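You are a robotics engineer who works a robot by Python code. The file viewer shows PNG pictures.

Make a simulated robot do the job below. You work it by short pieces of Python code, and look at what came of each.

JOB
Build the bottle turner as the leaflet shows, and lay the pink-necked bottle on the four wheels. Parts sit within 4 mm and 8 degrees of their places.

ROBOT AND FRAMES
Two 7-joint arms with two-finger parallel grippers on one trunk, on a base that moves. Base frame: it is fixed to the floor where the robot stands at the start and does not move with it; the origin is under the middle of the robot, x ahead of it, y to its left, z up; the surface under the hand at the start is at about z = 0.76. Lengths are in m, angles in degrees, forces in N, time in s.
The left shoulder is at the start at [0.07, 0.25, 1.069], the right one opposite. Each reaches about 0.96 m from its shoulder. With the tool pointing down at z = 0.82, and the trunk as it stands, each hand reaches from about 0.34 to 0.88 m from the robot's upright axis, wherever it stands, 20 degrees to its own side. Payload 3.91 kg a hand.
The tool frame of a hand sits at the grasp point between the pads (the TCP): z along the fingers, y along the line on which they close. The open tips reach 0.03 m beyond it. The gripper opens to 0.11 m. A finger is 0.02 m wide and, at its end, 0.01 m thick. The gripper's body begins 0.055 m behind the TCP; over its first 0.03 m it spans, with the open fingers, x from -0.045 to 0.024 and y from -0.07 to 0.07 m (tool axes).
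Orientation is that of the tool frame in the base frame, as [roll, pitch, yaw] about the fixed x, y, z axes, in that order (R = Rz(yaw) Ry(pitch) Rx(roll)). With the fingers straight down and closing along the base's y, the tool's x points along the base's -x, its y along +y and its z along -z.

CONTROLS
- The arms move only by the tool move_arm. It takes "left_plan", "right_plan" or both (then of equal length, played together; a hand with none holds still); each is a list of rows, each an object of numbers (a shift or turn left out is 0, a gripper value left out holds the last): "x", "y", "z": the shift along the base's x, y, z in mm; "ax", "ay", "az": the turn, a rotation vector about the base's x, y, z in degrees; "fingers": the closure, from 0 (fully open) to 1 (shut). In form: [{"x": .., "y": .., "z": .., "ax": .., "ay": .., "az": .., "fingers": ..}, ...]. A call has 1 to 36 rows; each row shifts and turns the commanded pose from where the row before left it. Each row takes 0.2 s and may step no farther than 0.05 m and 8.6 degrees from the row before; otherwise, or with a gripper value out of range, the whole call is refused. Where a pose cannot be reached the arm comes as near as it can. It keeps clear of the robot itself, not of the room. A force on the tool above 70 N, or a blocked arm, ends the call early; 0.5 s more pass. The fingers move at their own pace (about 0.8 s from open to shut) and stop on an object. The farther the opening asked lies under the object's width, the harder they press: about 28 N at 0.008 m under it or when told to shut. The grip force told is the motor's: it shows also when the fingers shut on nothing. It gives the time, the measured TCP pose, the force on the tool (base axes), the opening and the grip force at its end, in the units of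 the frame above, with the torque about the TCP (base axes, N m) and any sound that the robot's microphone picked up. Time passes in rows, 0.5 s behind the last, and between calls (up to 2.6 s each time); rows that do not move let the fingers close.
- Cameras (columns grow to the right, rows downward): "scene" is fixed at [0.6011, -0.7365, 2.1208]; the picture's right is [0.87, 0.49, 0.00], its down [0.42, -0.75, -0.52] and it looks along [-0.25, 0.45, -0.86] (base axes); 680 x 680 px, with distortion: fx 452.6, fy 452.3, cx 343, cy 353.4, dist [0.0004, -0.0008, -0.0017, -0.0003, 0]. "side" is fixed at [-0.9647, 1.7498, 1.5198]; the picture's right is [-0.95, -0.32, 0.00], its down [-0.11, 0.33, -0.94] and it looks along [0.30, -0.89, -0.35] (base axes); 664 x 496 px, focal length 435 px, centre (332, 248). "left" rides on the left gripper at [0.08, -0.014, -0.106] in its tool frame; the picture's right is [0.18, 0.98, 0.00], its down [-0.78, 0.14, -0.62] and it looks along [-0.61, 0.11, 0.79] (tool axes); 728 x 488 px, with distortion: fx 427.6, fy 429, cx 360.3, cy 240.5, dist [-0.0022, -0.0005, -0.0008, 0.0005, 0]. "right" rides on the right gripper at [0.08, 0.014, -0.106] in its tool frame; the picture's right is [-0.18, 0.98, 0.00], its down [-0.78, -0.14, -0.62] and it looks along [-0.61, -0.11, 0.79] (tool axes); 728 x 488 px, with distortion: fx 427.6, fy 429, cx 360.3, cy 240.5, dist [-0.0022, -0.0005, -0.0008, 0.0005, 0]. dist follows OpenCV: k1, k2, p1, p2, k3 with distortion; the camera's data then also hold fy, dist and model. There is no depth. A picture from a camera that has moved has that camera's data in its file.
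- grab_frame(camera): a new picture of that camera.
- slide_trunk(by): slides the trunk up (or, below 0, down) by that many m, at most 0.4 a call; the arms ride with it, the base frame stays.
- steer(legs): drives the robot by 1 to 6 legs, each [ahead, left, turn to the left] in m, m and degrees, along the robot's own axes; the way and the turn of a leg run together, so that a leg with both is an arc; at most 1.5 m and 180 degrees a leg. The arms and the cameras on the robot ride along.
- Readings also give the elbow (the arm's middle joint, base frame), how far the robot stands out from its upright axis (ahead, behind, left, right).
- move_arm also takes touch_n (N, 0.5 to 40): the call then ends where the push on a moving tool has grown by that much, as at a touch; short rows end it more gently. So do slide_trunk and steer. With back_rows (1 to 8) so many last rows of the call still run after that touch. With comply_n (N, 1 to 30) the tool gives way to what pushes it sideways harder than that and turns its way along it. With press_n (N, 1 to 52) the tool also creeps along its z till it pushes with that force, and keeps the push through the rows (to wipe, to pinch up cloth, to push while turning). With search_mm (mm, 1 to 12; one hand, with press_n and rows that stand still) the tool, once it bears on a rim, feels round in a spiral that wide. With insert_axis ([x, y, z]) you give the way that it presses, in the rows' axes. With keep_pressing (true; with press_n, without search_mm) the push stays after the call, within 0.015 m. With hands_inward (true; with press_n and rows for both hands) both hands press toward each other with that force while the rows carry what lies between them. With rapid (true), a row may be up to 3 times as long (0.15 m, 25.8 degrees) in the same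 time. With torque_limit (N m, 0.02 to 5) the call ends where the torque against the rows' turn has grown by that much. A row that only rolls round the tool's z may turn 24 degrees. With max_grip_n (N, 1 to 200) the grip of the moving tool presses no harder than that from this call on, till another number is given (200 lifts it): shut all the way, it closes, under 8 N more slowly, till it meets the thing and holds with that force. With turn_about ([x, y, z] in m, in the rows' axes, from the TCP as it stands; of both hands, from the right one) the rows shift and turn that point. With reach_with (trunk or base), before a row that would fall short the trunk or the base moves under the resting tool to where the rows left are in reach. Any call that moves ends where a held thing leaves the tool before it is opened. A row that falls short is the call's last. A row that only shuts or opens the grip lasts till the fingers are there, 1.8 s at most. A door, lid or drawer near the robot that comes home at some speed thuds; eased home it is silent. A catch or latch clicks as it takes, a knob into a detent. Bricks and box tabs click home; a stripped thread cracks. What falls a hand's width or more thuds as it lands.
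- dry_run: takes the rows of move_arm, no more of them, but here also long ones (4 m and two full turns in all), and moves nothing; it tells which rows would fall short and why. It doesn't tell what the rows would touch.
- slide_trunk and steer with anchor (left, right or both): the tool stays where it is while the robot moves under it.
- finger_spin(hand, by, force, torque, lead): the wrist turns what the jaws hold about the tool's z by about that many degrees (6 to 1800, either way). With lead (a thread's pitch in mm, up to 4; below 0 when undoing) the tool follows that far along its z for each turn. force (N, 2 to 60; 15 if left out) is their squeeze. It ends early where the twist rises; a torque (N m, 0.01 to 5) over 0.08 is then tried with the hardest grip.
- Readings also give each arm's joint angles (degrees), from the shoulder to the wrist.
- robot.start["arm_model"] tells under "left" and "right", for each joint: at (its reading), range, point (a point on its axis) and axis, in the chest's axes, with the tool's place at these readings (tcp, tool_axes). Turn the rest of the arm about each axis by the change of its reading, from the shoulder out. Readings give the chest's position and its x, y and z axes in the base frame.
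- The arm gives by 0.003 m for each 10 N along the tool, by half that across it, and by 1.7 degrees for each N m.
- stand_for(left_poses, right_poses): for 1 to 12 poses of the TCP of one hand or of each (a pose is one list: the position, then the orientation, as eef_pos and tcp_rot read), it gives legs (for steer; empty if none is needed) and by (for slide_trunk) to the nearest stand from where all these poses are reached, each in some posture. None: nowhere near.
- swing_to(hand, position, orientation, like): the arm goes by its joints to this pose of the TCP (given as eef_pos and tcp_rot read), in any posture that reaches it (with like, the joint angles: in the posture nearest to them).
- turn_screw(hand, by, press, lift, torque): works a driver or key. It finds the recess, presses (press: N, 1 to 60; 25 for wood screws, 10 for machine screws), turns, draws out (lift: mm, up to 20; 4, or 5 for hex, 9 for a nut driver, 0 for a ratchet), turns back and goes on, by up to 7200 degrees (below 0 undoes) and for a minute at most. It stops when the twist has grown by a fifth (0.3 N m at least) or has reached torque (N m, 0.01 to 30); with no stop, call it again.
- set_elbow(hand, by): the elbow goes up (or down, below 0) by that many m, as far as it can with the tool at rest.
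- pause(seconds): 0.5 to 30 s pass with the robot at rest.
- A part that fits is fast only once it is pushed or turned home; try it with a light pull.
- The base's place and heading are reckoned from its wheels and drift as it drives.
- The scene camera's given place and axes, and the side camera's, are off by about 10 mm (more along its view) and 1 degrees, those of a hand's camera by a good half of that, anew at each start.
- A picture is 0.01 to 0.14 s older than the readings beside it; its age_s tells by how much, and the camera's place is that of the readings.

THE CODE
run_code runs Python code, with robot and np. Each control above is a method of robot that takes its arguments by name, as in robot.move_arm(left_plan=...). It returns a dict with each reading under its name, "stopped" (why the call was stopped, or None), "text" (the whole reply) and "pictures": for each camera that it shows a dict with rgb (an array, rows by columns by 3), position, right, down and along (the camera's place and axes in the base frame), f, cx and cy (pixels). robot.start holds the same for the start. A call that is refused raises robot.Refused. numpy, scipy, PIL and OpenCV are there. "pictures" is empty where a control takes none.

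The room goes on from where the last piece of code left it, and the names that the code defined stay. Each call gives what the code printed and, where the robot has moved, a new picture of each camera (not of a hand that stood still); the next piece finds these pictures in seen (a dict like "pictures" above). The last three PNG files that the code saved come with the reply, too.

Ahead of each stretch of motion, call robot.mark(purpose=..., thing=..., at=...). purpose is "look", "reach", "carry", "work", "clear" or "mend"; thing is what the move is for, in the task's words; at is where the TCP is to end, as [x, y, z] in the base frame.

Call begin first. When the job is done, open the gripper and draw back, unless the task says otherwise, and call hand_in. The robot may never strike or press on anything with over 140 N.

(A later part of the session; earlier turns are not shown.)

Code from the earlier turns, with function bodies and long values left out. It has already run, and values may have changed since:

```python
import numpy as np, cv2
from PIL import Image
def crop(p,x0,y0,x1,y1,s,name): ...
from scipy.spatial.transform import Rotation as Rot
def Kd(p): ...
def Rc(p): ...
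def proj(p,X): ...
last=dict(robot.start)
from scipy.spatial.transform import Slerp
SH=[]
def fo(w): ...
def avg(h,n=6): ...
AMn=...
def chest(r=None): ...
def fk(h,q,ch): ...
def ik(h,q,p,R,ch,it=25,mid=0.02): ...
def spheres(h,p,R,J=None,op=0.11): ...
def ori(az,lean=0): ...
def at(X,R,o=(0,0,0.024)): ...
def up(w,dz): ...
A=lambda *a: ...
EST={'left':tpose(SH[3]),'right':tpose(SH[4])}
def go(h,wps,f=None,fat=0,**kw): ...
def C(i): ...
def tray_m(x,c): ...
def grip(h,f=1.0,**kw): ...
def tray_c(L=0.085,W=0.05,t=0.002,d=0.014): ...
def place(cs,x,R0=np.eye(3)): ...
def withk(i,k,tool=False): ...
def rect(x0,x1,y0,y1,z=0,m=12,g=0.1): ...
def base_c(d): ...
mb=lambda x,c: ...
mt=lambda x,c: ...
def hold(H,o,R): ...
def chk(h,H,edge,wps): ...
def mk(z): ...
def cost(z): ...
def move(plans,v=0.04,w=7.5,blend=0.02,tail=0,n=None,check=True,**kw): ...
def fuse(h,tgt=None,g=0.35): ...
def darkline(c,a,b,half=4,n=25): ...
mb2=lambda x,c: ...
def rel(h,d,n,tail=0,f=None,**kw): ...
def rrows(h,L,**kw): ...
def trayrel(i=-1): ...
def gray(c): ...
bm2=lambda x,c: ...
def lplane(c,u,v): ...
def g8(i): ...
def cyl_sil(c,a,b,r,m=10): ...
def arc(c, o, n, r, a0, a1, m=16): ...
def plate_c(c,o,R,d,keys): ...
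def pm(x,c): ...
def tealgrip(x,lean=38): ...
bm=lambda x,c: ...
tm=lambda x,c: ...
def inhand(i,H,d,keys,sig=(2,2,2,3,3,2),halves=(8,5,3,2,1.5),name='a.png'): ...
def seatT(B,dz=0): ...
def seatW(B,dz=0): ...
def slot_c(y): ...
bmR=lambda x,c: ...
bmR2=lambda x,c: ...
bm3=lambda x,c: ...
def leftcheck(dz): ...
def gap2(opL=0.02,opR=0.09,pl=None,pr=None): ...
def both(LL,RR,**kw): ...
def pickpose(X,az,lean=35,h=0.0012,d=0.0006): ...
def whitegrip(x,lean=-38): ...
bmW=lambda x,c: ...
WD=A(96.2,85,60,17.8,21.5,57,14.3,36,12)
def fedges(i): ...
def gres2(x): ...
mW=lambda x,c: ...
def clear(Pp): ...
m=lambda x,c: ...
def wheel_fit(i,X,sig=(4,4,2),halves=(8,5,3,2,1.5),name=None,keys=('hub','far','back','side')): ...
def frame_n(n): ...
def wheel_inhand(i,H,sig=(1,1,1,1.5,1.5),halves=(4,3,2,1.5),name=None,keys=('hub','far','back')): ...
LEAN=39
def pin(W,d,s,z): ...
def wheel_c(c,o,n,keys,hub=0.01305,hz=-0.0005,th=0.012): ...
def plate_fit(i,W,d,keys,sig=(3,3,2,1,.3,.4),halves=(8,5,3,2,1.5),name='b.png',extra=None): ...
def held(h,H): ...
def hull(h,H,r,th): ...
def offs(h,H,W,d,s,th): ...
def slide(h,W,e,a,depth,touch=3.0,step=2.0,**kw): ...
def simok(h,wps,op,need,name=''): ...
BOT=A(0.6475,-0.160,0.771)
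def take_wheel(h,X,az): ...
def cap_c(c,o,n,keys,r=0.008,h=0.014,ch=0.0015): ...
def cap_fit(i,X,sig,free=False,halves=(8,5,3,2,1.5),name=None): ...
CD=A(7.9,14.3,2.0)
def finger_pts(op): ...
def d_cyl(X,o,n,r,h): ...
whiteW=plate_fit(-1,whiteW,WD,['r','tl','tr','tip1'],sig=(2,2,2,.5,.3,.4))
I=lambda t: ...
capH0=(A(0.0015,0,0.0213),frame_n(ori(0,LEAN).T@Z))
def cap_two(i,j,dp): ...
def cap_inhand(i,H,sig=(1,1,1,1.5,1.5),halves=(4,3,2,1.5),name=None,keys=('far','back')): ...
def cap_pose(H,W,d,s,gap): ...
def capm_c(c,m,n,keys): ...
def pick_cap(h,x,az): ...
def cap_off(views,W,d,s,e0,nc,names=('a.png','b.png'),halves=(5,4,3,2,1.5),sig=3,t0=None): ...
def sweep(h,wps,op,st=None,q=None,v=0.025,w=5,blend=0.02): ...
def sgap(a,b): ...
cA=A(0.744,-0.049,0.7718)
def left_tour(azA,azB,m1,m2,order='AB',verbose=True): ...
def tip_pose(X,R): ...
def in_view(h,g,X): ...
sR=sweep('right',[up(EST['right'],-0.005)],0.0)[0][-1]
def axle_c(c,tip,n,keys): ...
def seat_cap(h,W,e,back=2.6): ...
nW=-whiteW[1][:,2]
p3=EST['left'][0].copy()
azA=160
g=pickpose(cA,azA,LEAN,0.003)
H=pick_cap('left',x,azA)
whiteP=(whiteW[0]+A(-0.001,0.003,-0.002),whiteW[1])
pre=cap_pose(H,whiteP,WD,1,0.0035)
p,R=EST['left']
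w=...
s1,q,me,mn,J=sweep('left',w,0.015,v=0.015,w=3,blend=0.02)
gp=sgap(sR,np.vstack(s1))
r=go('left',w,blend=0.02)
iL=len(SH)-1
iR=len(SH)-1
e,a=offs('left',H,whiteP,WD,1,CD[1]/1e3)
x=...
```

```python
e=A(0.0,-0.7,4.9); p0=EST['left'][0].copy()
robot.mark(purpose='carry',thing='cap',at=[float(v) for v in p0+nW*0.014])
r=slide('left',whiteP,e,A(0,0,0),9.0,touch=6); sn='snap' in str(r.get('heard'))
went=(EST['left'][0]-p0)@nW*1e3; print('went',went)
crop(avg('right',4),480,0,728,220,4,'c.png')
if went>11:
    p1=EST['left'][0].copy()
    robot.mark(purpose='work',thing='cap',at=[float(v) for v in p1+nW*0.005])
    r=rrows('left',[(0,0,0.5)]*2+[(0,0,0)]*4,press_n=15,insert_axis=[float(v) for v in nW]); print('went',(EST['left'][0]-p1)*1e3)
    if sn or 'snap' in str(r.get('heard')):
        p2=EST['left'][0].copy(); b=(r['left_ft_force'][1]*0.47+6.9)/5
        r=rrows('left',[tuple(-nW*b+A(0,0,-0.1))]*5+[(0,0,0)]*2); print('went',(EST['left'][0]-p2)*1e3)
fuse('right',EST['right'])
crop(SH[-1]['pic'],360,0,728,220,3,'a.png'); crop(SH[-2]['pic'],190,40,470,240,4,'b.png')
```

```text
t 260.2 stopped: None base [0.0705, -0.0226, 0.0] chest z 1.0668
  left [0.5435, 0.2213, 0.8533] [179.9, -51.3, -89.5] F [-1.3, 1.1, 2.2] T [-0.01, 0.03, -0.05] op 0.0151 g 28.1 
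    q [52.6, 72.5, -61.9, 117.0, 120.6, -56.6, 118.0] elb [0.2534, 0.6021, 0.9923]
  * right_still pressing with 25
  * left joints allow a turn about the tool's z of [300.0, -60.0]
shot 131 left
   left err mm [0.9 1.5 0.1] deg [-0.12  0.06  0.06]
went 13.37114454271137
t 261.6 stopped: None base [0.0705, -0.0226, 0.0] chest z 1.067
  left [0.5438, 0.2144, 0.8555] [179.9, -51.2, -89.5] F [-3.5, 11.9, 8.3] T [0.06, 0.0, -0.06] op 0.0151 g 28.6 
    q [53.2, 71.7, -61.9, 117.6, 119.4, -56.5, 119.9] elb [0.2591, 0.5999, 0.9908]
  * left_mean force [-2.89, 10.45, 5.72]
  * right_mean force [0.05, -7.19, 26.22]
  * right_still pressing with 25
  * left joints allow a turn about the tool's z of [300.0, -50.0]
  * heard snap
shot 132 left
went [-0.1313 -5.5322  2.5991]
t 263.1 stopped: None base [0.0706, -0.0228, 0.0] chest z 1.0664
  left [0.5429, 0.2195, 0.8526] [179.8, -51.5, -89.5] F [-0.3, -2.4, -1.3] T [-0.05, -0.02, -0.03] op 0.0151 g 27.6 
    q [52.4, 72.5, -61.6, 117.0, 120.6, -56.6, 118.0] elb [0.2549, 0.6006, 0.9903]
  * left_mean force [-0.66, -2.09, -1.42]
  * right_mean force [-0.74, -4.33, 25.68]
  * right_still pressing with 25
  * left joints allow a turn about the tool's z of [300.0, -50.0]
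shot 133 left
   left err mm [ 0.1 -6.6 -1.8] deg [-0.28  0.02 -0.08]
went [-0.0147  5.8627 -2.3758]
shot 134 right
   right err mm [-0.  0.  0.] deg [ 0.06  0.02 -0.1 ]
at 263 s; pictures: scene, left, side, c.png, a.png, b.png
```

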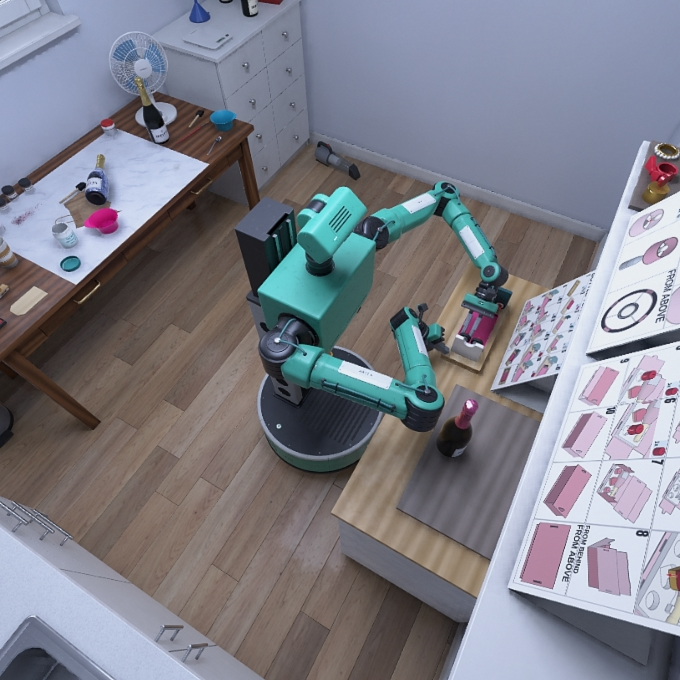

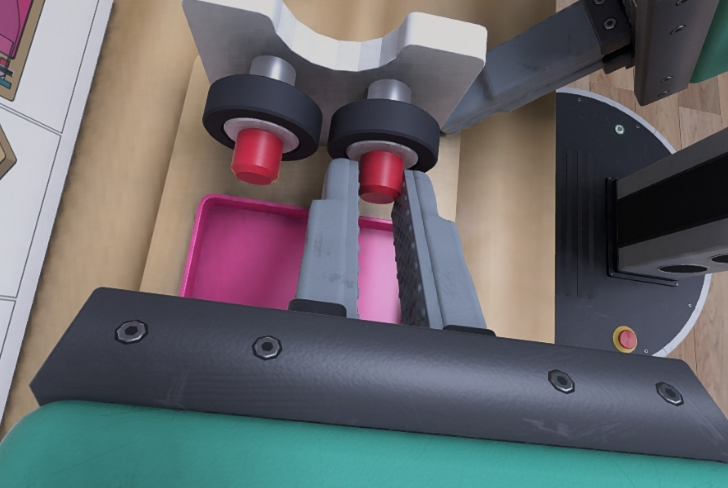

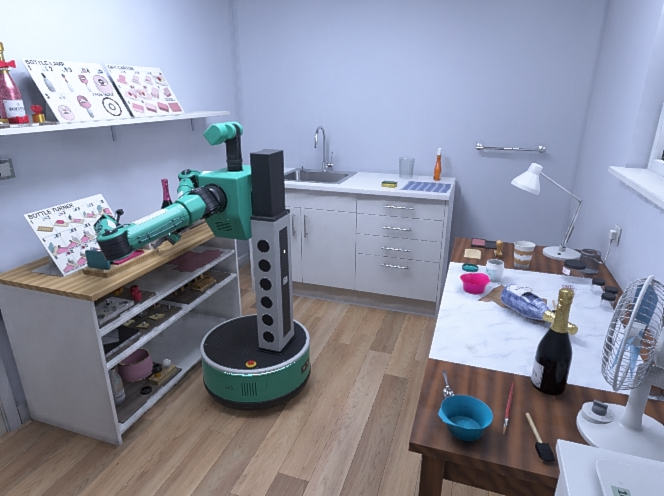

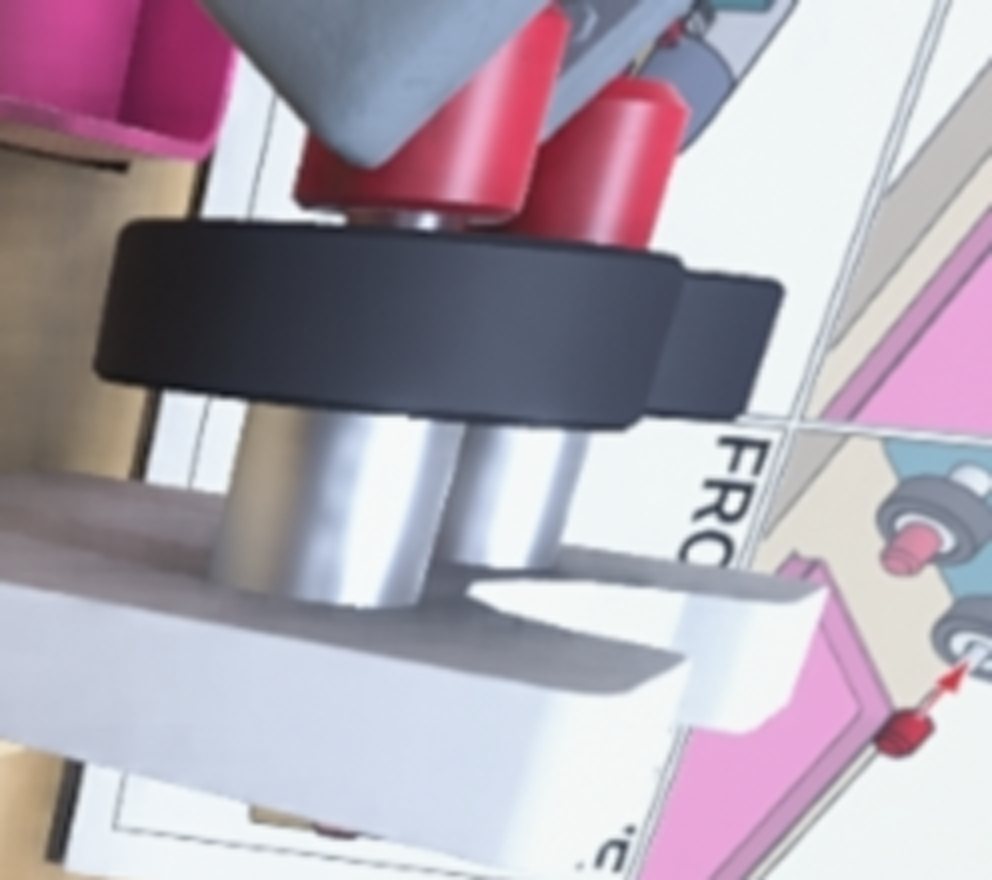

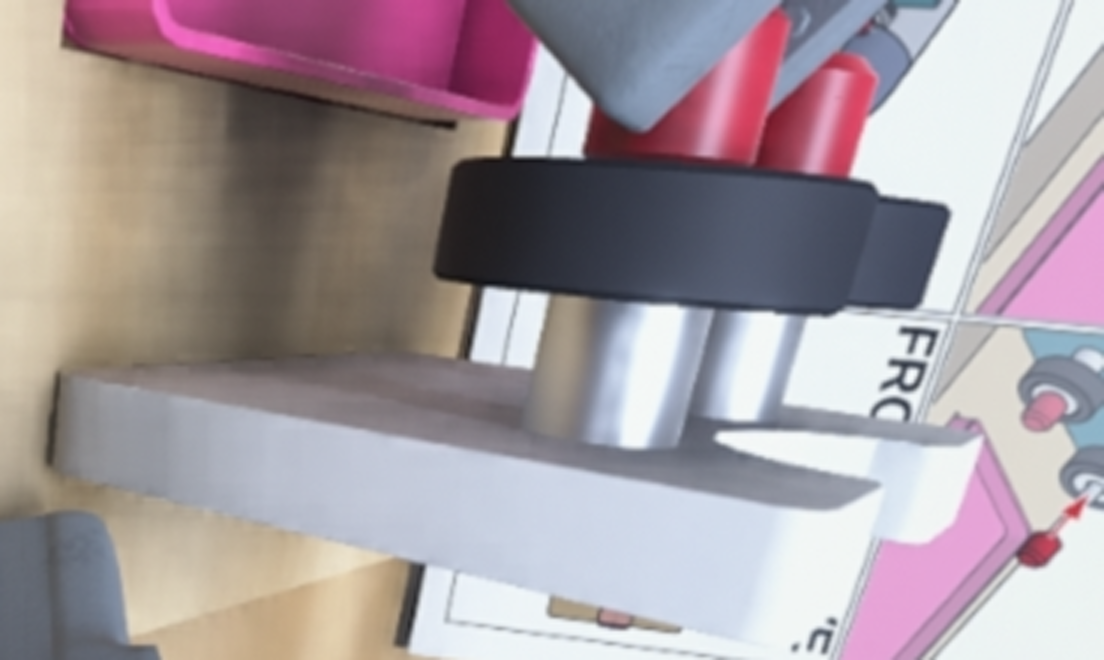

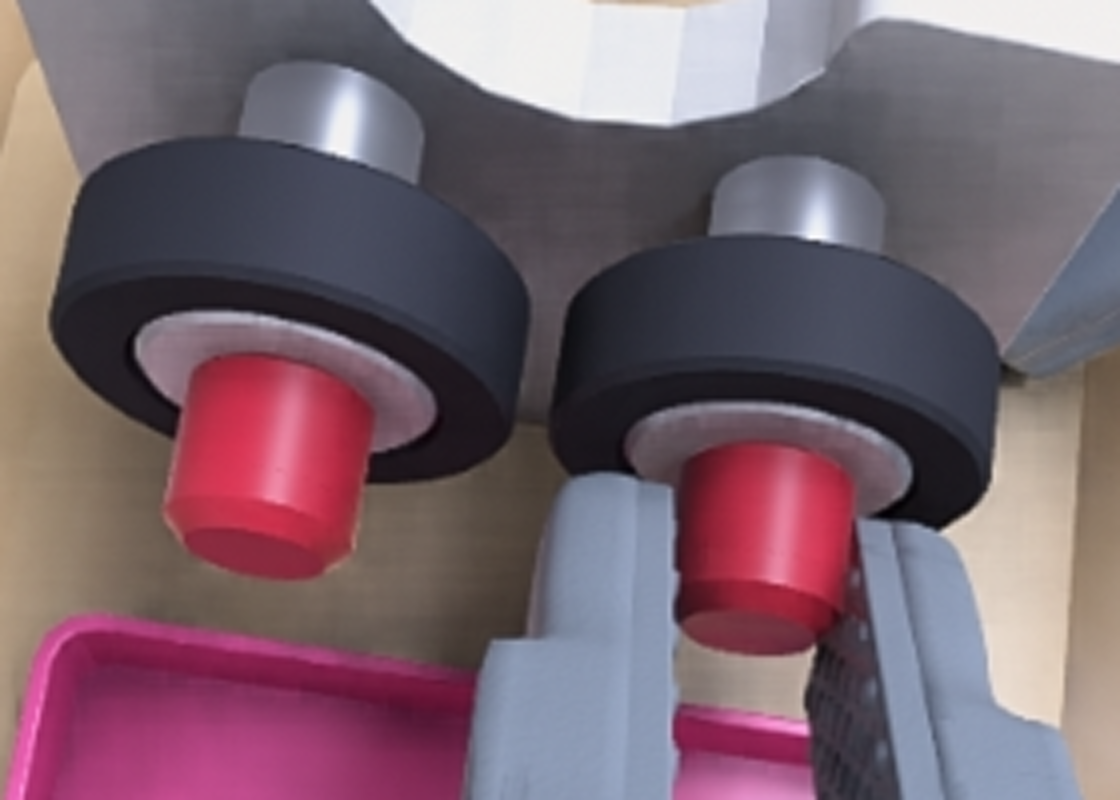

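```python
La=A(0.69,0,0.763); Lb=A(0.832,0,1.025); Lu=(Lb-La)/np.linalg.norm(Lb-La)
def leaf_img(c,y0,y1,s0,s1,res=0.0001):
    ys=np.arange(y1,y0,-res); ss=np.arange(s1,s0,-res)
    P=La+ss[:,None,None]*Lu+ys[None,:,None]*A(0,1,0)
    K,d=Kd(c); cc=(P.reshape(-1,3)-c['position'])@Rc(c); uv=(cc[:,:2]/cc[:,2:])*[K[0,0],K[1,1]]+K[:2,2]; uv[cc[:,2]<=0]=-10
    uv=uv.reshape(len(ss),len(ys),2).astype(np.float32)
    return cv2.remap(np.ascontiguousarray(c['rgb']),uv[...,0],uv[...,1],cv2.INTER_CUBIC)
sc=[]
pts=np.array([La+s*Lu+A(0,y,0) for s in(0.025,0.05) for y in(0.10,0.135,0.17)])
for i in range(len(SH)):
    try: c=C(i)
    except Exception as ex: continue
    if ((pts-c['position'])@c['along']).min()<=0.02: continue
    uv=proj(c,pts)
    ok=[(0<u<727 and 0<v<487 and not c['mask'][int(v),int(u)]) for u,v in uv]
    if sum(ok)>=4: sc.append((round(float(np.linalg.norm(uv[0]-uv[2]))),round(float(np.linalg.norm(uv[1]-uv[4]))),sum(ok),i))
print(sorted(sc,reverse=True)[:30])
Image.fromarray(leaf_img(C(110),0.15,0.5,0,0.16,0.00025)).save('a.png')
Image.fromarray(leaf_img(C(120),0.08,0.35,0,0.09,0.0002)).save('b.png')
```

```text
[(142, 54, np.int64(4), 56), (140, 54, np.int64(4), 57), (139, 55, np.int64(4), 59), (138, 55, np.int64(4), 61), (138, 55, np.int64(4), 60), (138, 55, np.int64(4), 58), (132, 58, np.int64(5), 79), (132, 57, np.int64(5), 80), (129, 59, np.int64(5), 125), (129, 58, np.int64(5), 124), (129, 58, np.int64(5), 120), (129, 57, np.int64(5), 119), (128, 58, np.int64(5), 122), (127, 58, np.int64(4), 117), (125, 58, np.int64(4), 116), (125, 58, np.int64(4), 114), (124, 58, np.int64(4), 78), (105, 39, 6, 134), (105, 39, 6, 130), (105, 39, 6, 123), (105, 39, 6, 121), (105, 39, 6, 118), (105, 39, 6, 115), (104, 39, 6, 109), (95, 31, 6, 5), (86, 34, 4, 84), (74, 28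, 6, 2), (53, 18, 6, 0), (18, 29, 6, 68), (16, 31, 6, 70)]
at 263 s; pictures: a.png, b.png
```

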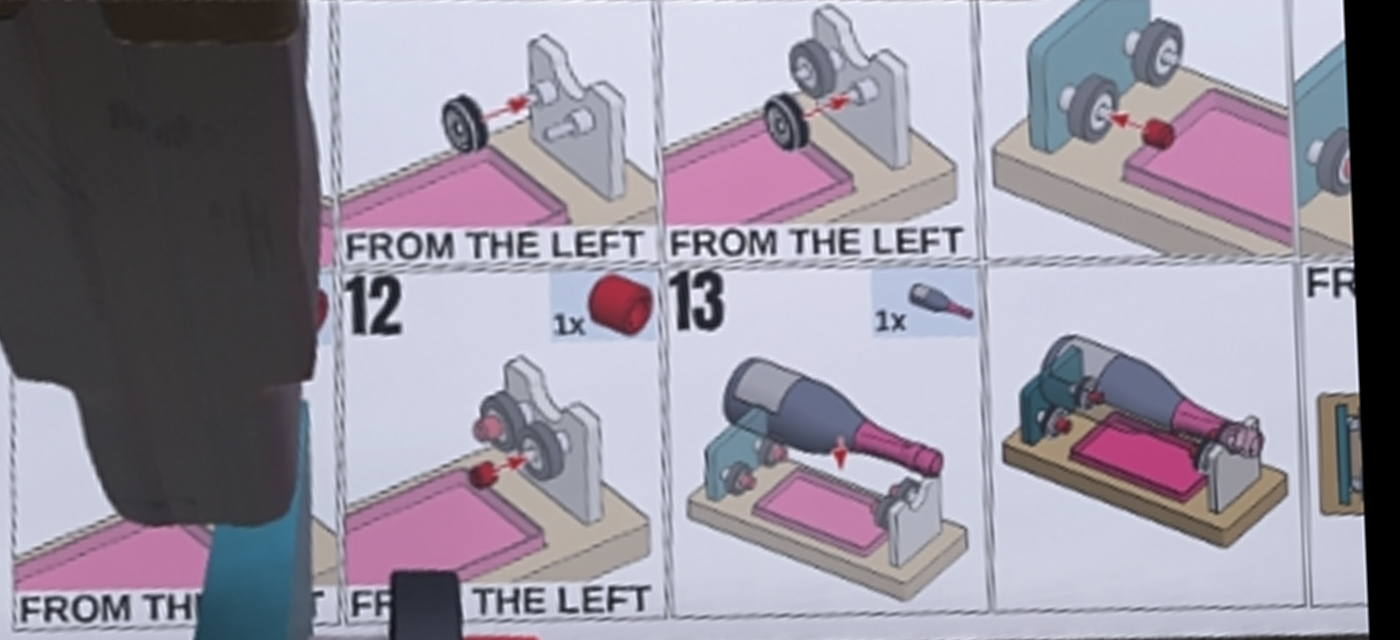

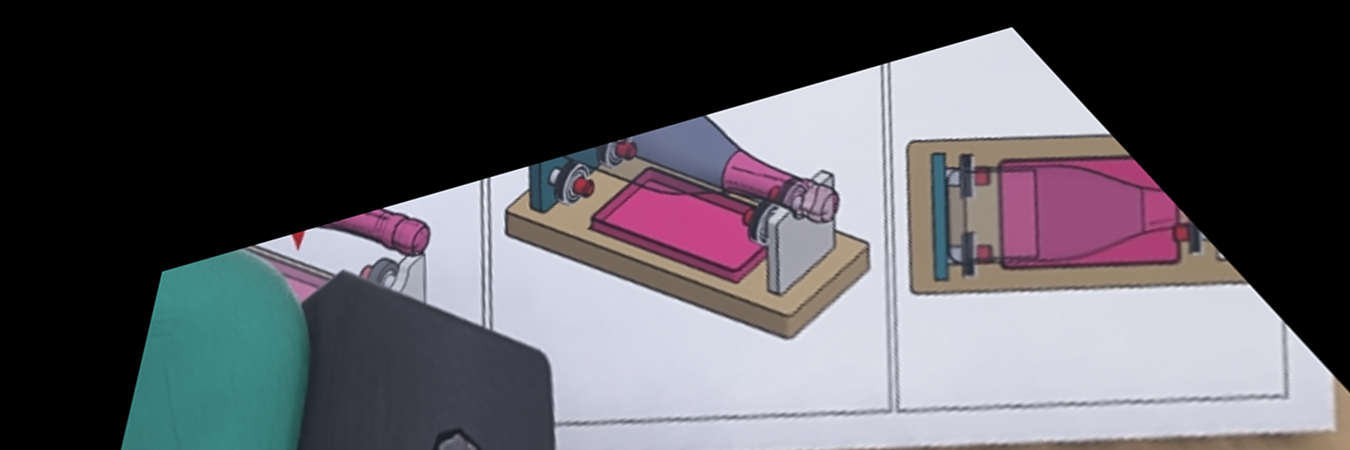

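```python
def stack(ids,y0,y1,s0,s1,res):
    ims=[leaf_img(C(i),y0,y1,s0,s1,res).astype(np.float32) for i in ids]; ref=cv2.cvtColor(ims[0],cv2.COLOR_RGB2GRAY); out=[ims[0]]
    for im in ims[1:]:
        g=cv2.cvtColor(im,cv2.COLOR_RGB2GRAY); (dx,dy),_=cv2.phaseCorrelate(cv2.GaussianBlur(ref,(0,0),4),cv2.GaussianBlur(g,(0,0),4),cv2.createHanningWindow(g.shape[::-1],cv2.CV_32F))
        M=np.array([[1,0,0],[0,1,0]],np.float32)
        try:
            for sg in(25,10,4): cc,M=cv2.findTransformECC(cv2.GaussianBlur(ref,(0,0),sg),cv2.GaussianBlur(g,(0,0),sg),M,cv2.MOTION_TRANSLATION if sg==25 else cv2.MOTION_AFFINE,(3,60,1e-6))
            print(round(cc,3),end=' ')
            if cc>0.96: out.append(cv2.warpAffine(im,M,g.shape[::-1],flags=cv2.INTER_LINEAR+cv2.WARP_INVERSE_MAP,borderMode=cv2.BORDER_REPLICATE))
        except Exception as ex: print('x',end=' ')
    return np.clip(np.mean(out,0),0,255).astype(np.uint8)
imA=stack([120,119,122,124,117,116,79,80,78],0.132,0.174,0.022,0.064,0.00004); 
Image.fromarray((255*(imA/255.)**0.7).astype(np.uint8)).save('a.png')
imB=np.vstack([leaf_img(C(i),0.085,0.175,0.022,0.064,0.00007) for i in(5,84)]); Image.fromarray((255*(imB/255.)**0.7).astype(np.uint8)).save('b.png')
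imC=stack([56,57,58,59,60,61],0.132,0.174,0.022,0.064,0.00004); Image.fromarray((255*(imC/255.)**0.7).astype(np.uint8)).save('c.png')
```

```text
0.999 0.997 0.992 0.955 0.877 0.997 0.997 0.856 0.996 0.993 0.995 0.993 0.995
at 263 s; pictures: a.png, b.png, c.png
```

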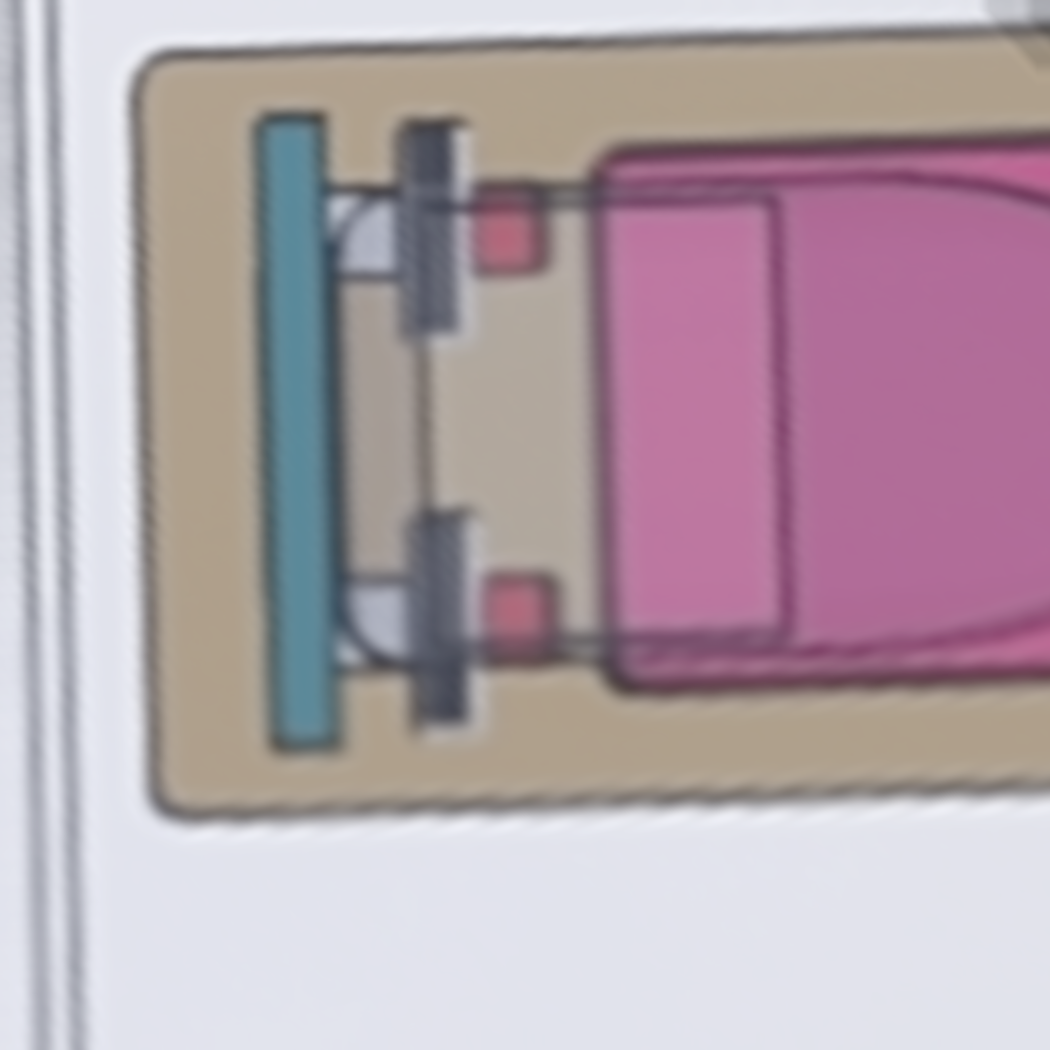

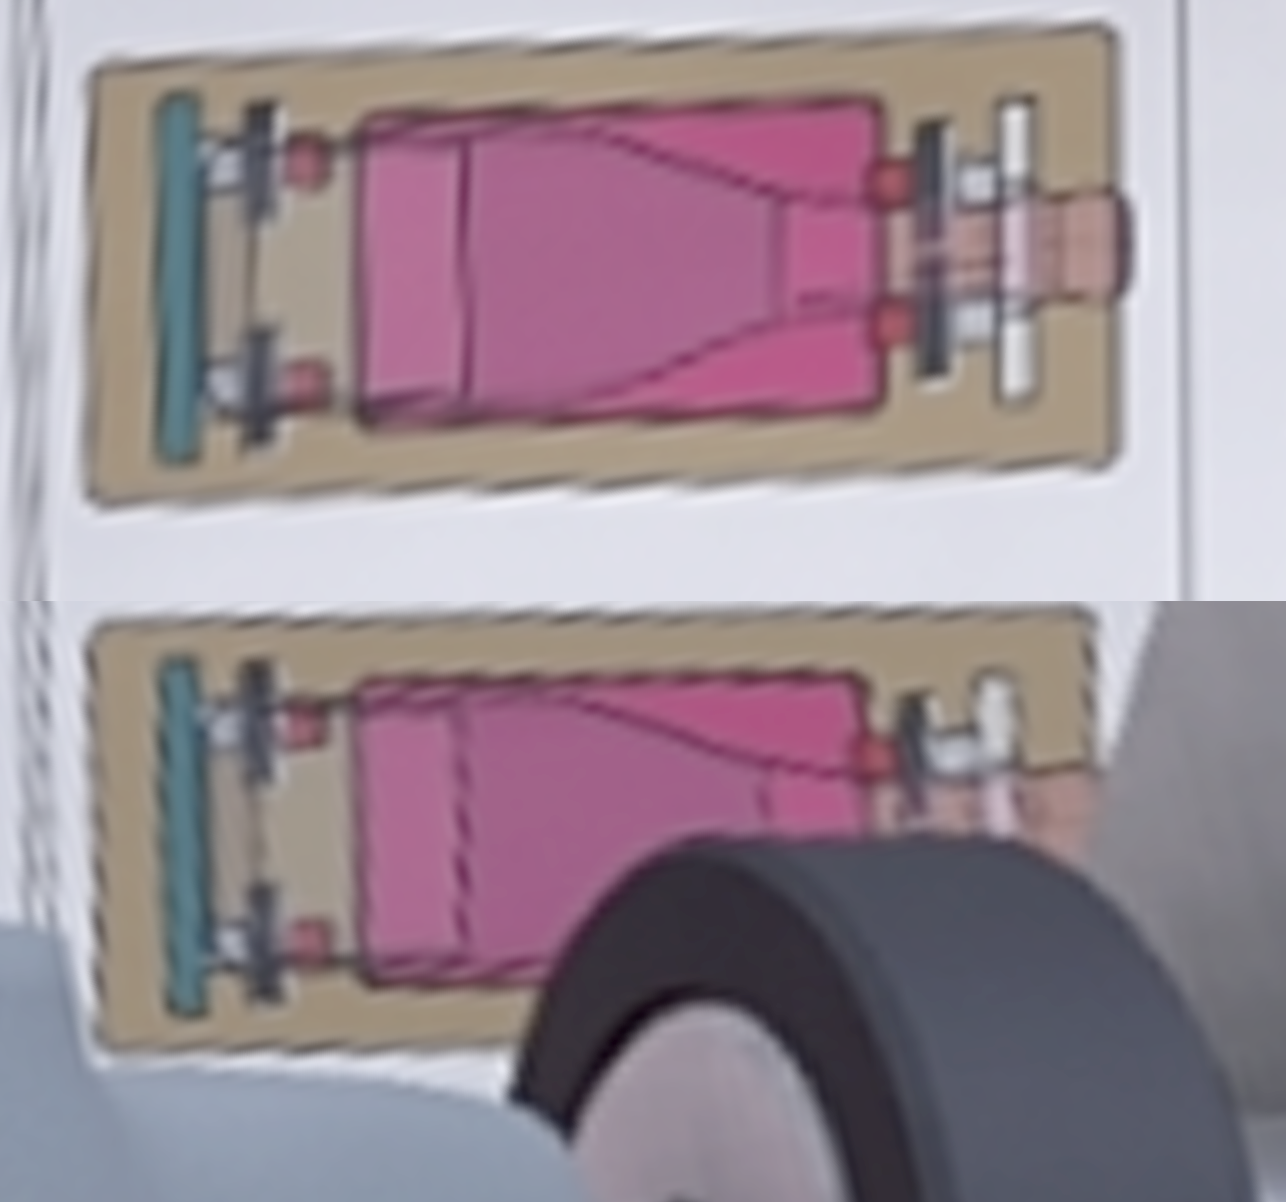

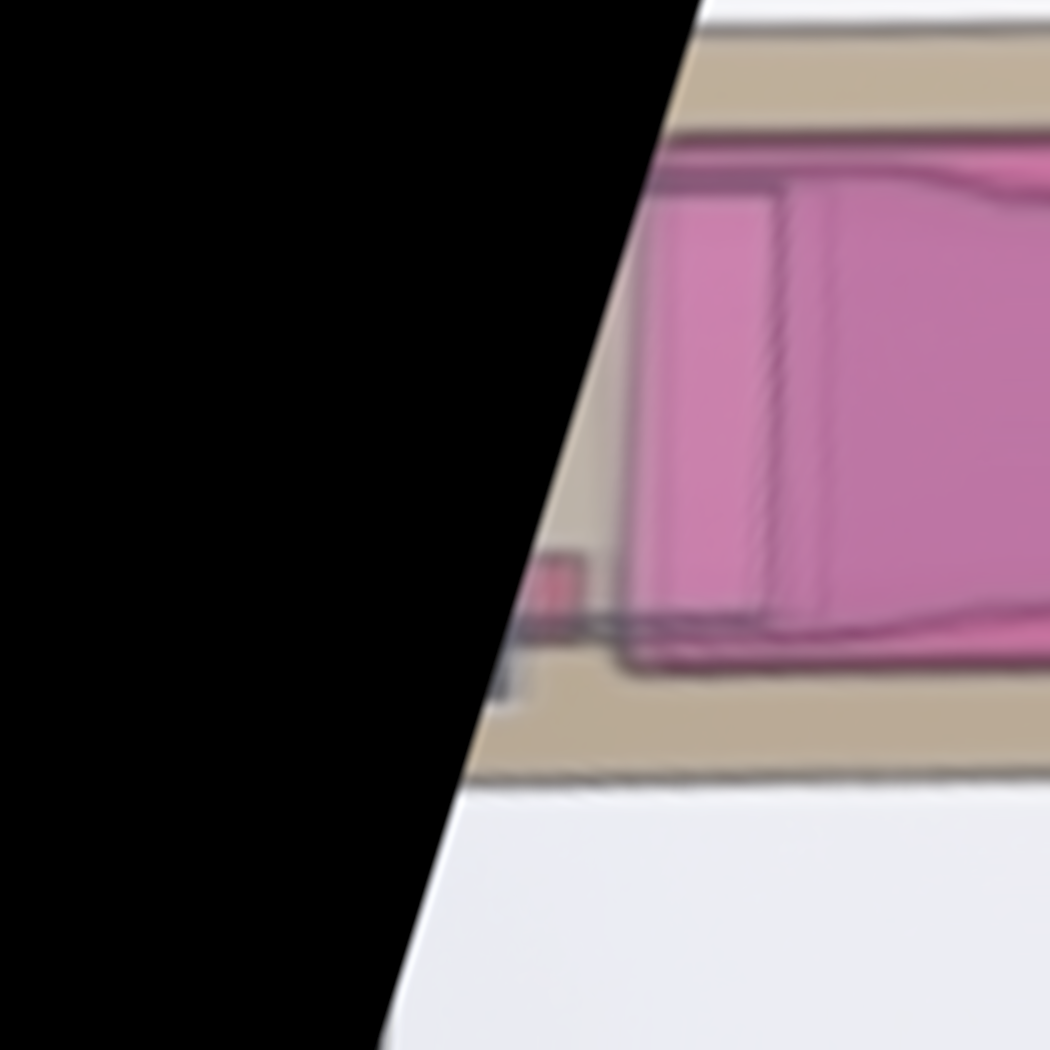

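```python
hh=np.linspace(0,0.298,600); PH2=A(0,0.004,0.012,0.102,0.12,0.135,0.15,0.17,0.185,0.21,0.24,0.272,0.28,0.298); PR2=A(0.03,0.039,0.043,0.043,0.041,0.037,0.032,0.024,0.0195,0.0165,0.015,0.0148,0.017,0.017)
rr=np.interp(hh,PH2,PR2); print('solid com',(hh*rr**2).sum()/(rr**2).sum(),'vol l',np.pi*(rr**2).mean()*0.298*1e3,'shell',(hh*2*rr).sum()*0.0005/((2*rr).sum()*0.0005+0.043**2))
def bot_sph(b,u):
    h=np.r_[0.03,0.06,0.09,0.12,0.15,0.18,0.21,0.24,0.265,0.285]; return np.c_[b+h[:,None]*u,np.interp(h,PH2,PR2)+0.002]
sRnow=sweep('right',[EST['right']],0.0)[0][-1]
HG=0.096; DZ=-0.007; p,R=EST['left']
def bgrasp(az,b=None):
    Rg=ori(az,-90); return at((BOT if b is None else b)+A(0,0,HG),Rg,(0,0,DZ))
for az in(270,280,290,300,310,320,335):
    g=bgrasp(az); d=g[1][:,2]; pre=(g[0]-d*0.095+A(0,0,0.015),ori(az,-84))
    w=[(p+A(0,0.018,0.004),R),(p+A(0,0.035,0.06),R),(A(0.57,0.10,0.96),ori((270+az)/2,-58)),(g[0]-d*0.115+A(0,0,0.06),ori(az,-72)),pre,(g[0]-d*0.06,g[1]),g]
    s1,q,me,mn,J=sweep('left',w,0.11); 
    print(az,np.round(q).astype(int),round(me*1e3),mn,{k:int(v*1e3) for k,v in clear(s1[-1]).items()},'gapR',int(sgap(sRnow,np.vstack(s1))*1e3),np.round(J[3],2),np.round(J[5],2))
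```

```text
solid com 0.09514454850326384 vol l 0.9730124218880197 shell 0.10609481163089607
270 [ 46  15 -58  87 120 -37 110] 0 {'bot': 5, 'leaf': 38, 'tab': -38, 'teal': 3, 'white': -51, 'tray': -23} {'bot': 5, 'leaf': 55, 'tab': -37, 'teal': 57, 'white': -51, 'tray': -23} gapR -2 [0.43 0.31 0.8 ] [0.65 0.02 0.87]
280 [ 46  17 -61  93 108 -23 122] 0 {'bot': 5, 'leaf': 73, 'tab': -38, 'teal': 10, 'white': -51, 'tray': -17} {'bot': 5, 'leaf': 80, 'tab': -38, 'teal': 55, 'white': -51, 'tray': -17} gapR -16 [0.42 0.33 0.8 ] [0.62 0.02 0.87]
290 [ 25   2 -35  98  68 -40 137] 0 {'bot': 5, 'leaf': 102, 'tab': -53, 'teal': 35, 'white': -30, 'tray': 17} {'bot': 5, 'leaf': 108, 'tab': -53, 'teal': 198, 'white': 10, 'tray': 44} gapR -52 [0.32 0.23 0.71] [0.58 0.01 0.87]
300 [ 16 -11 -25 102  50 -45 136] 21 {'bot': 5, 'leaf': 105, 'tab': -43, 'teal': 67, 'white': 22, 'tray': 48} {'bot': 5, 'leaf': 137, 'tab': -43, 'teal': 279, 'white': 67, 'tray': 108} gapR -59 [0.26 0.14 0.7 ] [ 0.56 -0.    0.87]
310 [ 13 -11 -29 104  33 -37 150] 30 {'bot': 5, 'leaf': 105, 'tab': -28, 'teal': 63, 'white': 24, 'tray': 49} {'bot': 5, 'leaf': 156, 'tab': -28, 'teal': 296, 'white': 90, 'tray': 130} gapR -70 [0.25 0.14 0.69] [ 0.53 -0.02  0.87]
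320 [ 10 -15 -30 105  13 -33 162] 45 {'bot': 5, 'leaf': 105, 'tab': -20, 'teal': 67, 'white': 23, 'tray': 48} {'bot': 5, 'leaf': 168, 'tab': -20, 'teal': 327, 'white': 122, 'tray': 161} gapR -66 [0.22 0.12 0.69] [ 0.51 -0.04  0.87]
335 [  3 -23 -29 104 -15 -28 172] 54 {'bot': 5, 'leaf': 105, 'tab': -7, 'teal': 67, 'white': 23, 'tray': 48} {'bot': 5, 'leaf': 180, 'tab': -7, 'teal': 380, 'white': 168, 'tray': 211} gapR -80 [0.17 0.06 0.7 ] [ 0.48 -0.07  0.85]
at 263 s; pictures: none, as the robot has not moved
```

```python
rng=np.random.default_rng(0)
def postures(h,g,op,n=120,ch=None):
    ch=ch or chest(); rg=AMn[h]['rg']; out=[]
    for k in range(n):
        q0=rng.uniform(rg[:,0]+10,rg[:,1]-10); q0[3]=90; q0[1]=rng.uniform(0,70); q0[0]=rng.uniform(20,130); q0[2]=-q0[0]
        q,e,J=ik(h,q0,g[0],g[1],ch,it=45)
        if e<0.0005:
            s=spheres(h,g[0],g[1],J,op); c=clear(s[-20:]); out.append((q,J,c,np.minimum(q-rg[:,0],rg[:,1]-q).min(),s))
    return out
for h,azs in(('left',(270,290,310,330,350)),('right',(-20,0,20,40,60,90))):
    for az in azs:
        P=[o for o in postures(h,bgrasp(az),0.11,60) if min(o[2][k] for k in('tab','white','teal','tray','leaf'))>0.02]
        P.sort(key=lambda o:(np.sign(o[0][5]),o[1][3][2]))
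        for sg in(-1,1):
            Q=[o for o in P if np.sign(o[0][5])==sg]
            for o in ([Q[0],Q[len(Q)//2],Q[-1]] if len(Q)>2 else Q): print(h,az,np.round(o[0]).astype(int),np.round(o[1][3],2),int(min(o[2][k] for k in('tab','white','teal','tray','leaf'))*1e3),int(o[3]))
for h in('left','right'):
    gp=at((0.564,0.319,0.869),ori(270,0),(0,0,DZ)); P=postures(h,gp,0.11,80); P.sort(key=lambda o:(np.sign(o[0][5]),o[1][3][2]))
    for o in P[::4]: print('place',h,np.round(o[0]).astype(int),np.round(o[1][3],2),int(o[3]))
```

```text
left 270 [  93   14 -126   87 -115  -39   25] [0.53 0.31 1.08] 22 21
left 270 [  99    9 -135   87 -105  -46   21] [0.53 0.28 1.11] 36 11
left 270 [  99    9 -135   87 -105  -47   21] [0.53 0.27 1.11] 37 11
left 270 [  99    9 -135   87   75   46 -159] [0.53 0.27 1.11] 36 11
left 290 [  92   15 -124   98  -70  -36  -19] [0.53 0.31 1.07] 22 22
left 290 [  98   11 -132   98  -67  -43  -14] [0.53 0.29 1.11] 38 14
left 310 [  90   13 -122  104  -36  -52  -49] [0.53 0.3  1.06] 33 25
left 310 [  98    7 -131  104  -35  -57  -40] [0.53 0.26 1.11] 39 16
left 310 [ 101    4 -136  104  -34  -61  -34] [0.53 0.24 1.13] 39 11
left 310 [  86   15 -117  104  144   49  125] [0.53 0.31 1.03] 20 20
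left 330 [  83    9 -114  105  -22  -72  -67] [0.53 0.27 1.01] 25 32
left 330 [ 102   -5 -135  105  -10  -79  -42] [0.53 0.18 1.14] 39 11
left 330 [ 103   -6 -136  105   -9  -79  -40] [0.53 0.17 1.15] 39 10
left 350 [  78    2 -109  100  -15  -93  -73] [0.53 0.22 0.98] 26 22
left 350 [ 101  -12 -132  100    9  -94  -45] [0.52 0.13 1.13] 39 11
left 350 [ 103  -14 -134  100   12  -94  -42] [0.52 0.12 1.14] 39 9
left 350 [ 107  -18 -138  100 -163   92  144] [0.5  0.09 1.16] 39 0
left 350 [ 108  -19 -139  100 -162   92  145] [0.5  0.09 1.17] 39 1
left 350 [ 108  -19 -139  100 -162   92  145] [0.5  0.09 1.17] 39 1
right -20 [  56   31  -86  118  -32 -105  -91] [ 0.43 -0.47  0.87] 30 9
right -20 [ 103   12 -140  118   16 -113  -37] [ 0.52 -0.34  1.14] 40 1
right -20 [ 108    5 -146  118   24 -111  -28] [ 0.52 -0.3   1.17] 40 1
right -20 [ 107    7 -144  118 -158  111  150] [ 0.52 -0.31  1.17] 40 2
right -20 [ 107    6 -145  118 -157  111  151] [ 0.52 -0.3   1.17] 40 1
right -20 [ 108    6 -146  118 -157  111  151] [ 0.52 -0.3   1.17] 40 1
right 0 [ 45  40 -75 124 -35 -77 -95] [ 0.37 -0.52  0.85] 21 20
right 0 [  75   39 -109  124  -26  -90  -73] [ 0.45 -0.51  0.98] 40 20
right 0 [  98   27 -135  124  -14  -98  -51] [ 0.5  -0.44  1.1 ] 40 11
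right 0 [ 54  41 -85 124 147  81  91] [ 0.39 -0.52  0.88] 40 16
right 0 [  71   40 -105  124  152   88  103] [ 0.44 -0.52  0.96] 40 11
right 0 [  72   40 -106  124  153   89  104] [ 0.44 -0.52  0.97] 40 11
right 20 [ 37  48 -64 124 -32 -47 -96] [ 0.32 -0.56  0.85] 27 19
right 20 [  79   48 -113  124  -36  -64  -67] [ 0.41 -0.56  1.01] 40 19
right 20 [  97   39 -135  124  -33  -74  -52] [ 0.45 -0.52  1.09] 40 11
right 20 [ 41  49 -68 124 147  49  86] [ 0.32 -0.56  0.86] 32 16
right 20 [  72   50 -104  124  144   61  108] [ 0.39 -0.57  0.98] 40 19
right 20 [  77   49 -111  124  144   63  112] [ 0.41 -0.56  1.  ] 40 19
right 40 [  30   50  -51  120  -14  -16 -112] [ 0.28 -0.57  0.84] 23 24
right 40 [  88   52 -123  120  -56  -43  -45] [ 0.39 -0.58  1.05] 40 24
right 40 [ 103   43 -143  120  -56  -55  -34] [ 0.43 -0.54  1.12] 40 3
right 40 [ 36  53 -59 120 152  18  84] [ 0.3  -0.58  0.87] 34 11
right 40 [ 36  53 -59 120 152  18  85] [ 0.3  -0.58  0.87] 34 11
right 40 [ 66  57 -95 120 128  31 121] [ 0.35 -0.6   0.97] 40 24
right 60 [ 32  51 -47 112 129 -15 108] [ 0.29 -0.57  0.85] 24 32
right 60 [  52   57  -75  112 -152  -11   37] [ 0.32 -0.6   0.93] 40 11
right 60 [  98   50 -133  112  -96  -37   -4] [ 0.4  -0.57  1.09] 40 13
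right 60 [ 34  52 -51 112 -43  13 -78] [ 0.29 -0.58  0.86] 29 32
right 60 [  52   57  -74  112   26   11 -141] [ 0.32 -0.6   0.93] 39 30
right 60 [  64   58  -90  112   54   15 -166] [ 0.34 -0.6   0.97] 39 6
right 90 [ 44  47 -55  94 150 -52  91] [ 0.34 -0.55  0.87] 33 13
right 90 [  91   48 -123   94 -152  -52   48] [ 0.42 -0.56  1.06] 40 11
right 90 [  99   44 -135   94 -141  -56   40] [ 0.44 -0.54  1.1 ] 40 11
right 90 [ 44  47 -54  94 -30  53 -89] [ 0.34 -0.55  0.87] 32 49
right 90 [  76   52 -101   94    9   48 -118] [ 0.39 -0.57  1.  ] 40 46
right 90 [  98   44 -133   94   37   55 -139] [ 0.43 -0.54  1.09] 39 13
place left [  54   62  -48  117   79 -105  138] [0.31 0.57 0.96] 9
place left [  55   62  -50  117   80 -104  138] [0.31 0.57 0.96] 10
place left [  56   63  -52  117   80 -104  138] [0.31 0.57 0.97] 11
place left [ 77  67 -77 117  86 -93 139] [0.31 0.59 1.03] 21
place left [ 111   65 -118  117   94  -79  139] [0.31 0.58 1.12] 26
place left [ 124   60 -135  117   99  -70  139] [0.32 0.57 1.17] 11
place left [  57   63  -52  117 -100  104  -42] [0.31 0.57 0.97] 11
place left [ 74  67 -73 117 -95  95 -41] [0.31 0.59 1.02] 20
place left [ 90  67 -93 117 -91  88 -40] [0.31 0.59 1.07] 26
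place left [ 107   66 -113  117  -87   81  -40] [0.31 0.58 1.11] 26
place left [ 124   60 -135  117  -81   70  -41] [0.32 0.57 1.17] 11
place left [ 126   59 -138  117  -80   69  -42] [0.32 0.56 1.18] 9
at 263 s; pictures: none, as the robot has not moved
```

```python
ch=chest(); p,R=EST['left']
def jpath(h,qa,qb,op,n=30):
    S=[];mn={};T=[]
    for t in np.linspace(0,1,n):
        a,Q,J,_=fk(h,qa+(qb-qa)*t,ch); s=spheres(h,a,Q,J,op); S.append(s); T.append((a,Q,J))
        for k,v in clear(s).items(): mn[k]=min(mn.get(k,9),v)
    return S,{k:int(v*1e3) for k,v in mn.items()},T
gplace=at((0.564,0.319,0.869),ori(270.3,0),(0,0,DZ))
w0=[(p+A(0,0.018,0.004),R),(p+A(0,0.022,0.085),R)]
s0,q0,me,mn,J=sweep('left',w0,0.03); print(np.round(q0),mn,np.round(J[3],2))
for az in(295,305,315,325):
    g=bgrasp(az); d=g[1][:,2]; qg,e,J=ik('left',A(97,8,-130,104,145,57,140),g[0],g[1],ch,it=60)
    pre=(g[0]-d*0.105+A(0,0,0.03),g[1])
    s2,qp,me,mn,Jp=sweep('left',[(g[0]-d*0.06,g[1]),pre],0.11,g,qg)
    s1,mn1,T=jpath('left',q0,qp,0.11)
    print(az,'grasp',np.round(qg),'pre',np.round(qp),np.round(Jp[3],2),mn,'\n   swing',mn1,'min z',round(min(t[0][2] for t in T),3),np.round(T[15][0],2))
    w=[up(g,0.05),(A(0.60,0.02,0.99),Slerp([0,1],Rot.from_matrix([g[1],gplace[1]]))(0.35).as_matrix()),(gplace[0]+A(0,-0.015,0.075),gplace[1]),up(gplace,0.0)]
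    s3,q3,me,mn,J=sweep('left',w,0.086,g,qg,v=0.015,w=3); print('   carry',np.round(q3),round(me*1e3,1),mn,np.round(J[3],2),'min elbow z',round(min(s[-1,2] for s in s3),2))
```

```text
[ 59.  75. -57. 117. 127. -65. 122.] {'bot': 343, 'leaf': 127, 'tab': 61, 'teal': 65, 'white': 19, 'tray': 47} [0.25 0.61 1.01]
295 grasp [  96.   12. -130.  100.  122.   43.  156.] pre [ 103.   25. -134.  116.  118.   45.  154.] [0.5  0.38 1.13] {'bot': 10, 'leaf': 113, 'tab': 35, 'teal': 173, 'white': 2, 'tray': 88} 
   swing {'bot': 64, 'leaf': 78, 'tab': 65, 'teal': 86, 'white': 2, 'tray': 88} min z 0.897 [0.61 0.01 0.91]
   carry [ 124.   60. -135.  117.   99.  -70.  139.] 0.0 {'bot': -1, 'leaf': 100, 'tab': 40, 'teal': 62, 'white': 40, 'tray': 52} [0.32 0.57 1.17] min elbow z 1.1
305 grasp [  97.    9. -130.  103.  138.   52.  144.] pre [ 103.   21. -135.  121.  136.   57.  140.] [0.51 0.36 1.14] {'bot': 10, 'leaf': 136, 'tab': 35, 'teal': 192, 'white': 21, 'tray': 109} 
   swing {'bot': 53, 'leaf': 103, 'tab': 65, 'teal': 88, 'white': 26, 'tray': 109} min z 0.897 [ 0.59 -0.02  0.93]
   carry [ 124.   60. -135.  117.   99.  -70.  139.] 0.0 {'bot': -1, 'leaf': 100, 'tab': 40, 'teal': 62, 'white': 51, 'tray': 52} [0.32 0.57 1.17] min elbow z 1.11
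315 grasp [  97.    6. -130.  105.  151.   62.  136.] pre [ 101.   16. -133.  124.  149.   70.  131.] [0.52 0.32 1.13] {'bot': 10, 'leaf': 155, 'tab': 35, 'teal': 208, 'white': 43, 'tray': 129} 
   swing {'bot': 42, 'leaf': 115, 'tab': 65, 'teal': 88, 'white': 45, 'tray': 129} min z 0.897 [ 0.59 -0.04  0.95]
   carry [ 124.   60. -135.  117.   99.  -70.  139.] 53.2 {'bot': -3, 'leaf': 100, 'tab': 40, 'teal': 62, 'white': 63, 'tray': 52} [0.32 0.57 1.17] min elbow z 1.11
325 grasp [  83.   11. -114.  105.  155.   66.  114.] pre [  78.   21. -109.  125.  153.   74.  102.] [0.51 0.35 0.98] {'bot': 10, 'leaf': 170, 'tab': 35, 'teal': 72, 'white': 9, 'tray': 88} 
   swing {'bot': 60, 'leaf': 113, 'tab': 65, 'teal': 48, 'white': 26, 'tray': 98} min z 0.897 [ 0.6  -0.02  0.96]
   carry [ 124.   60. -135.  117.   99.  -70.  139.] 110.5 {'bot': -7, 'leaf': 100, 'tab': 40, 'teal': 62, 'white': 18, 'tray': 52} [0.32 0.57 1.17] min elbow z 0.97
at 263 s; pictures: none, as the robot has not moved
```

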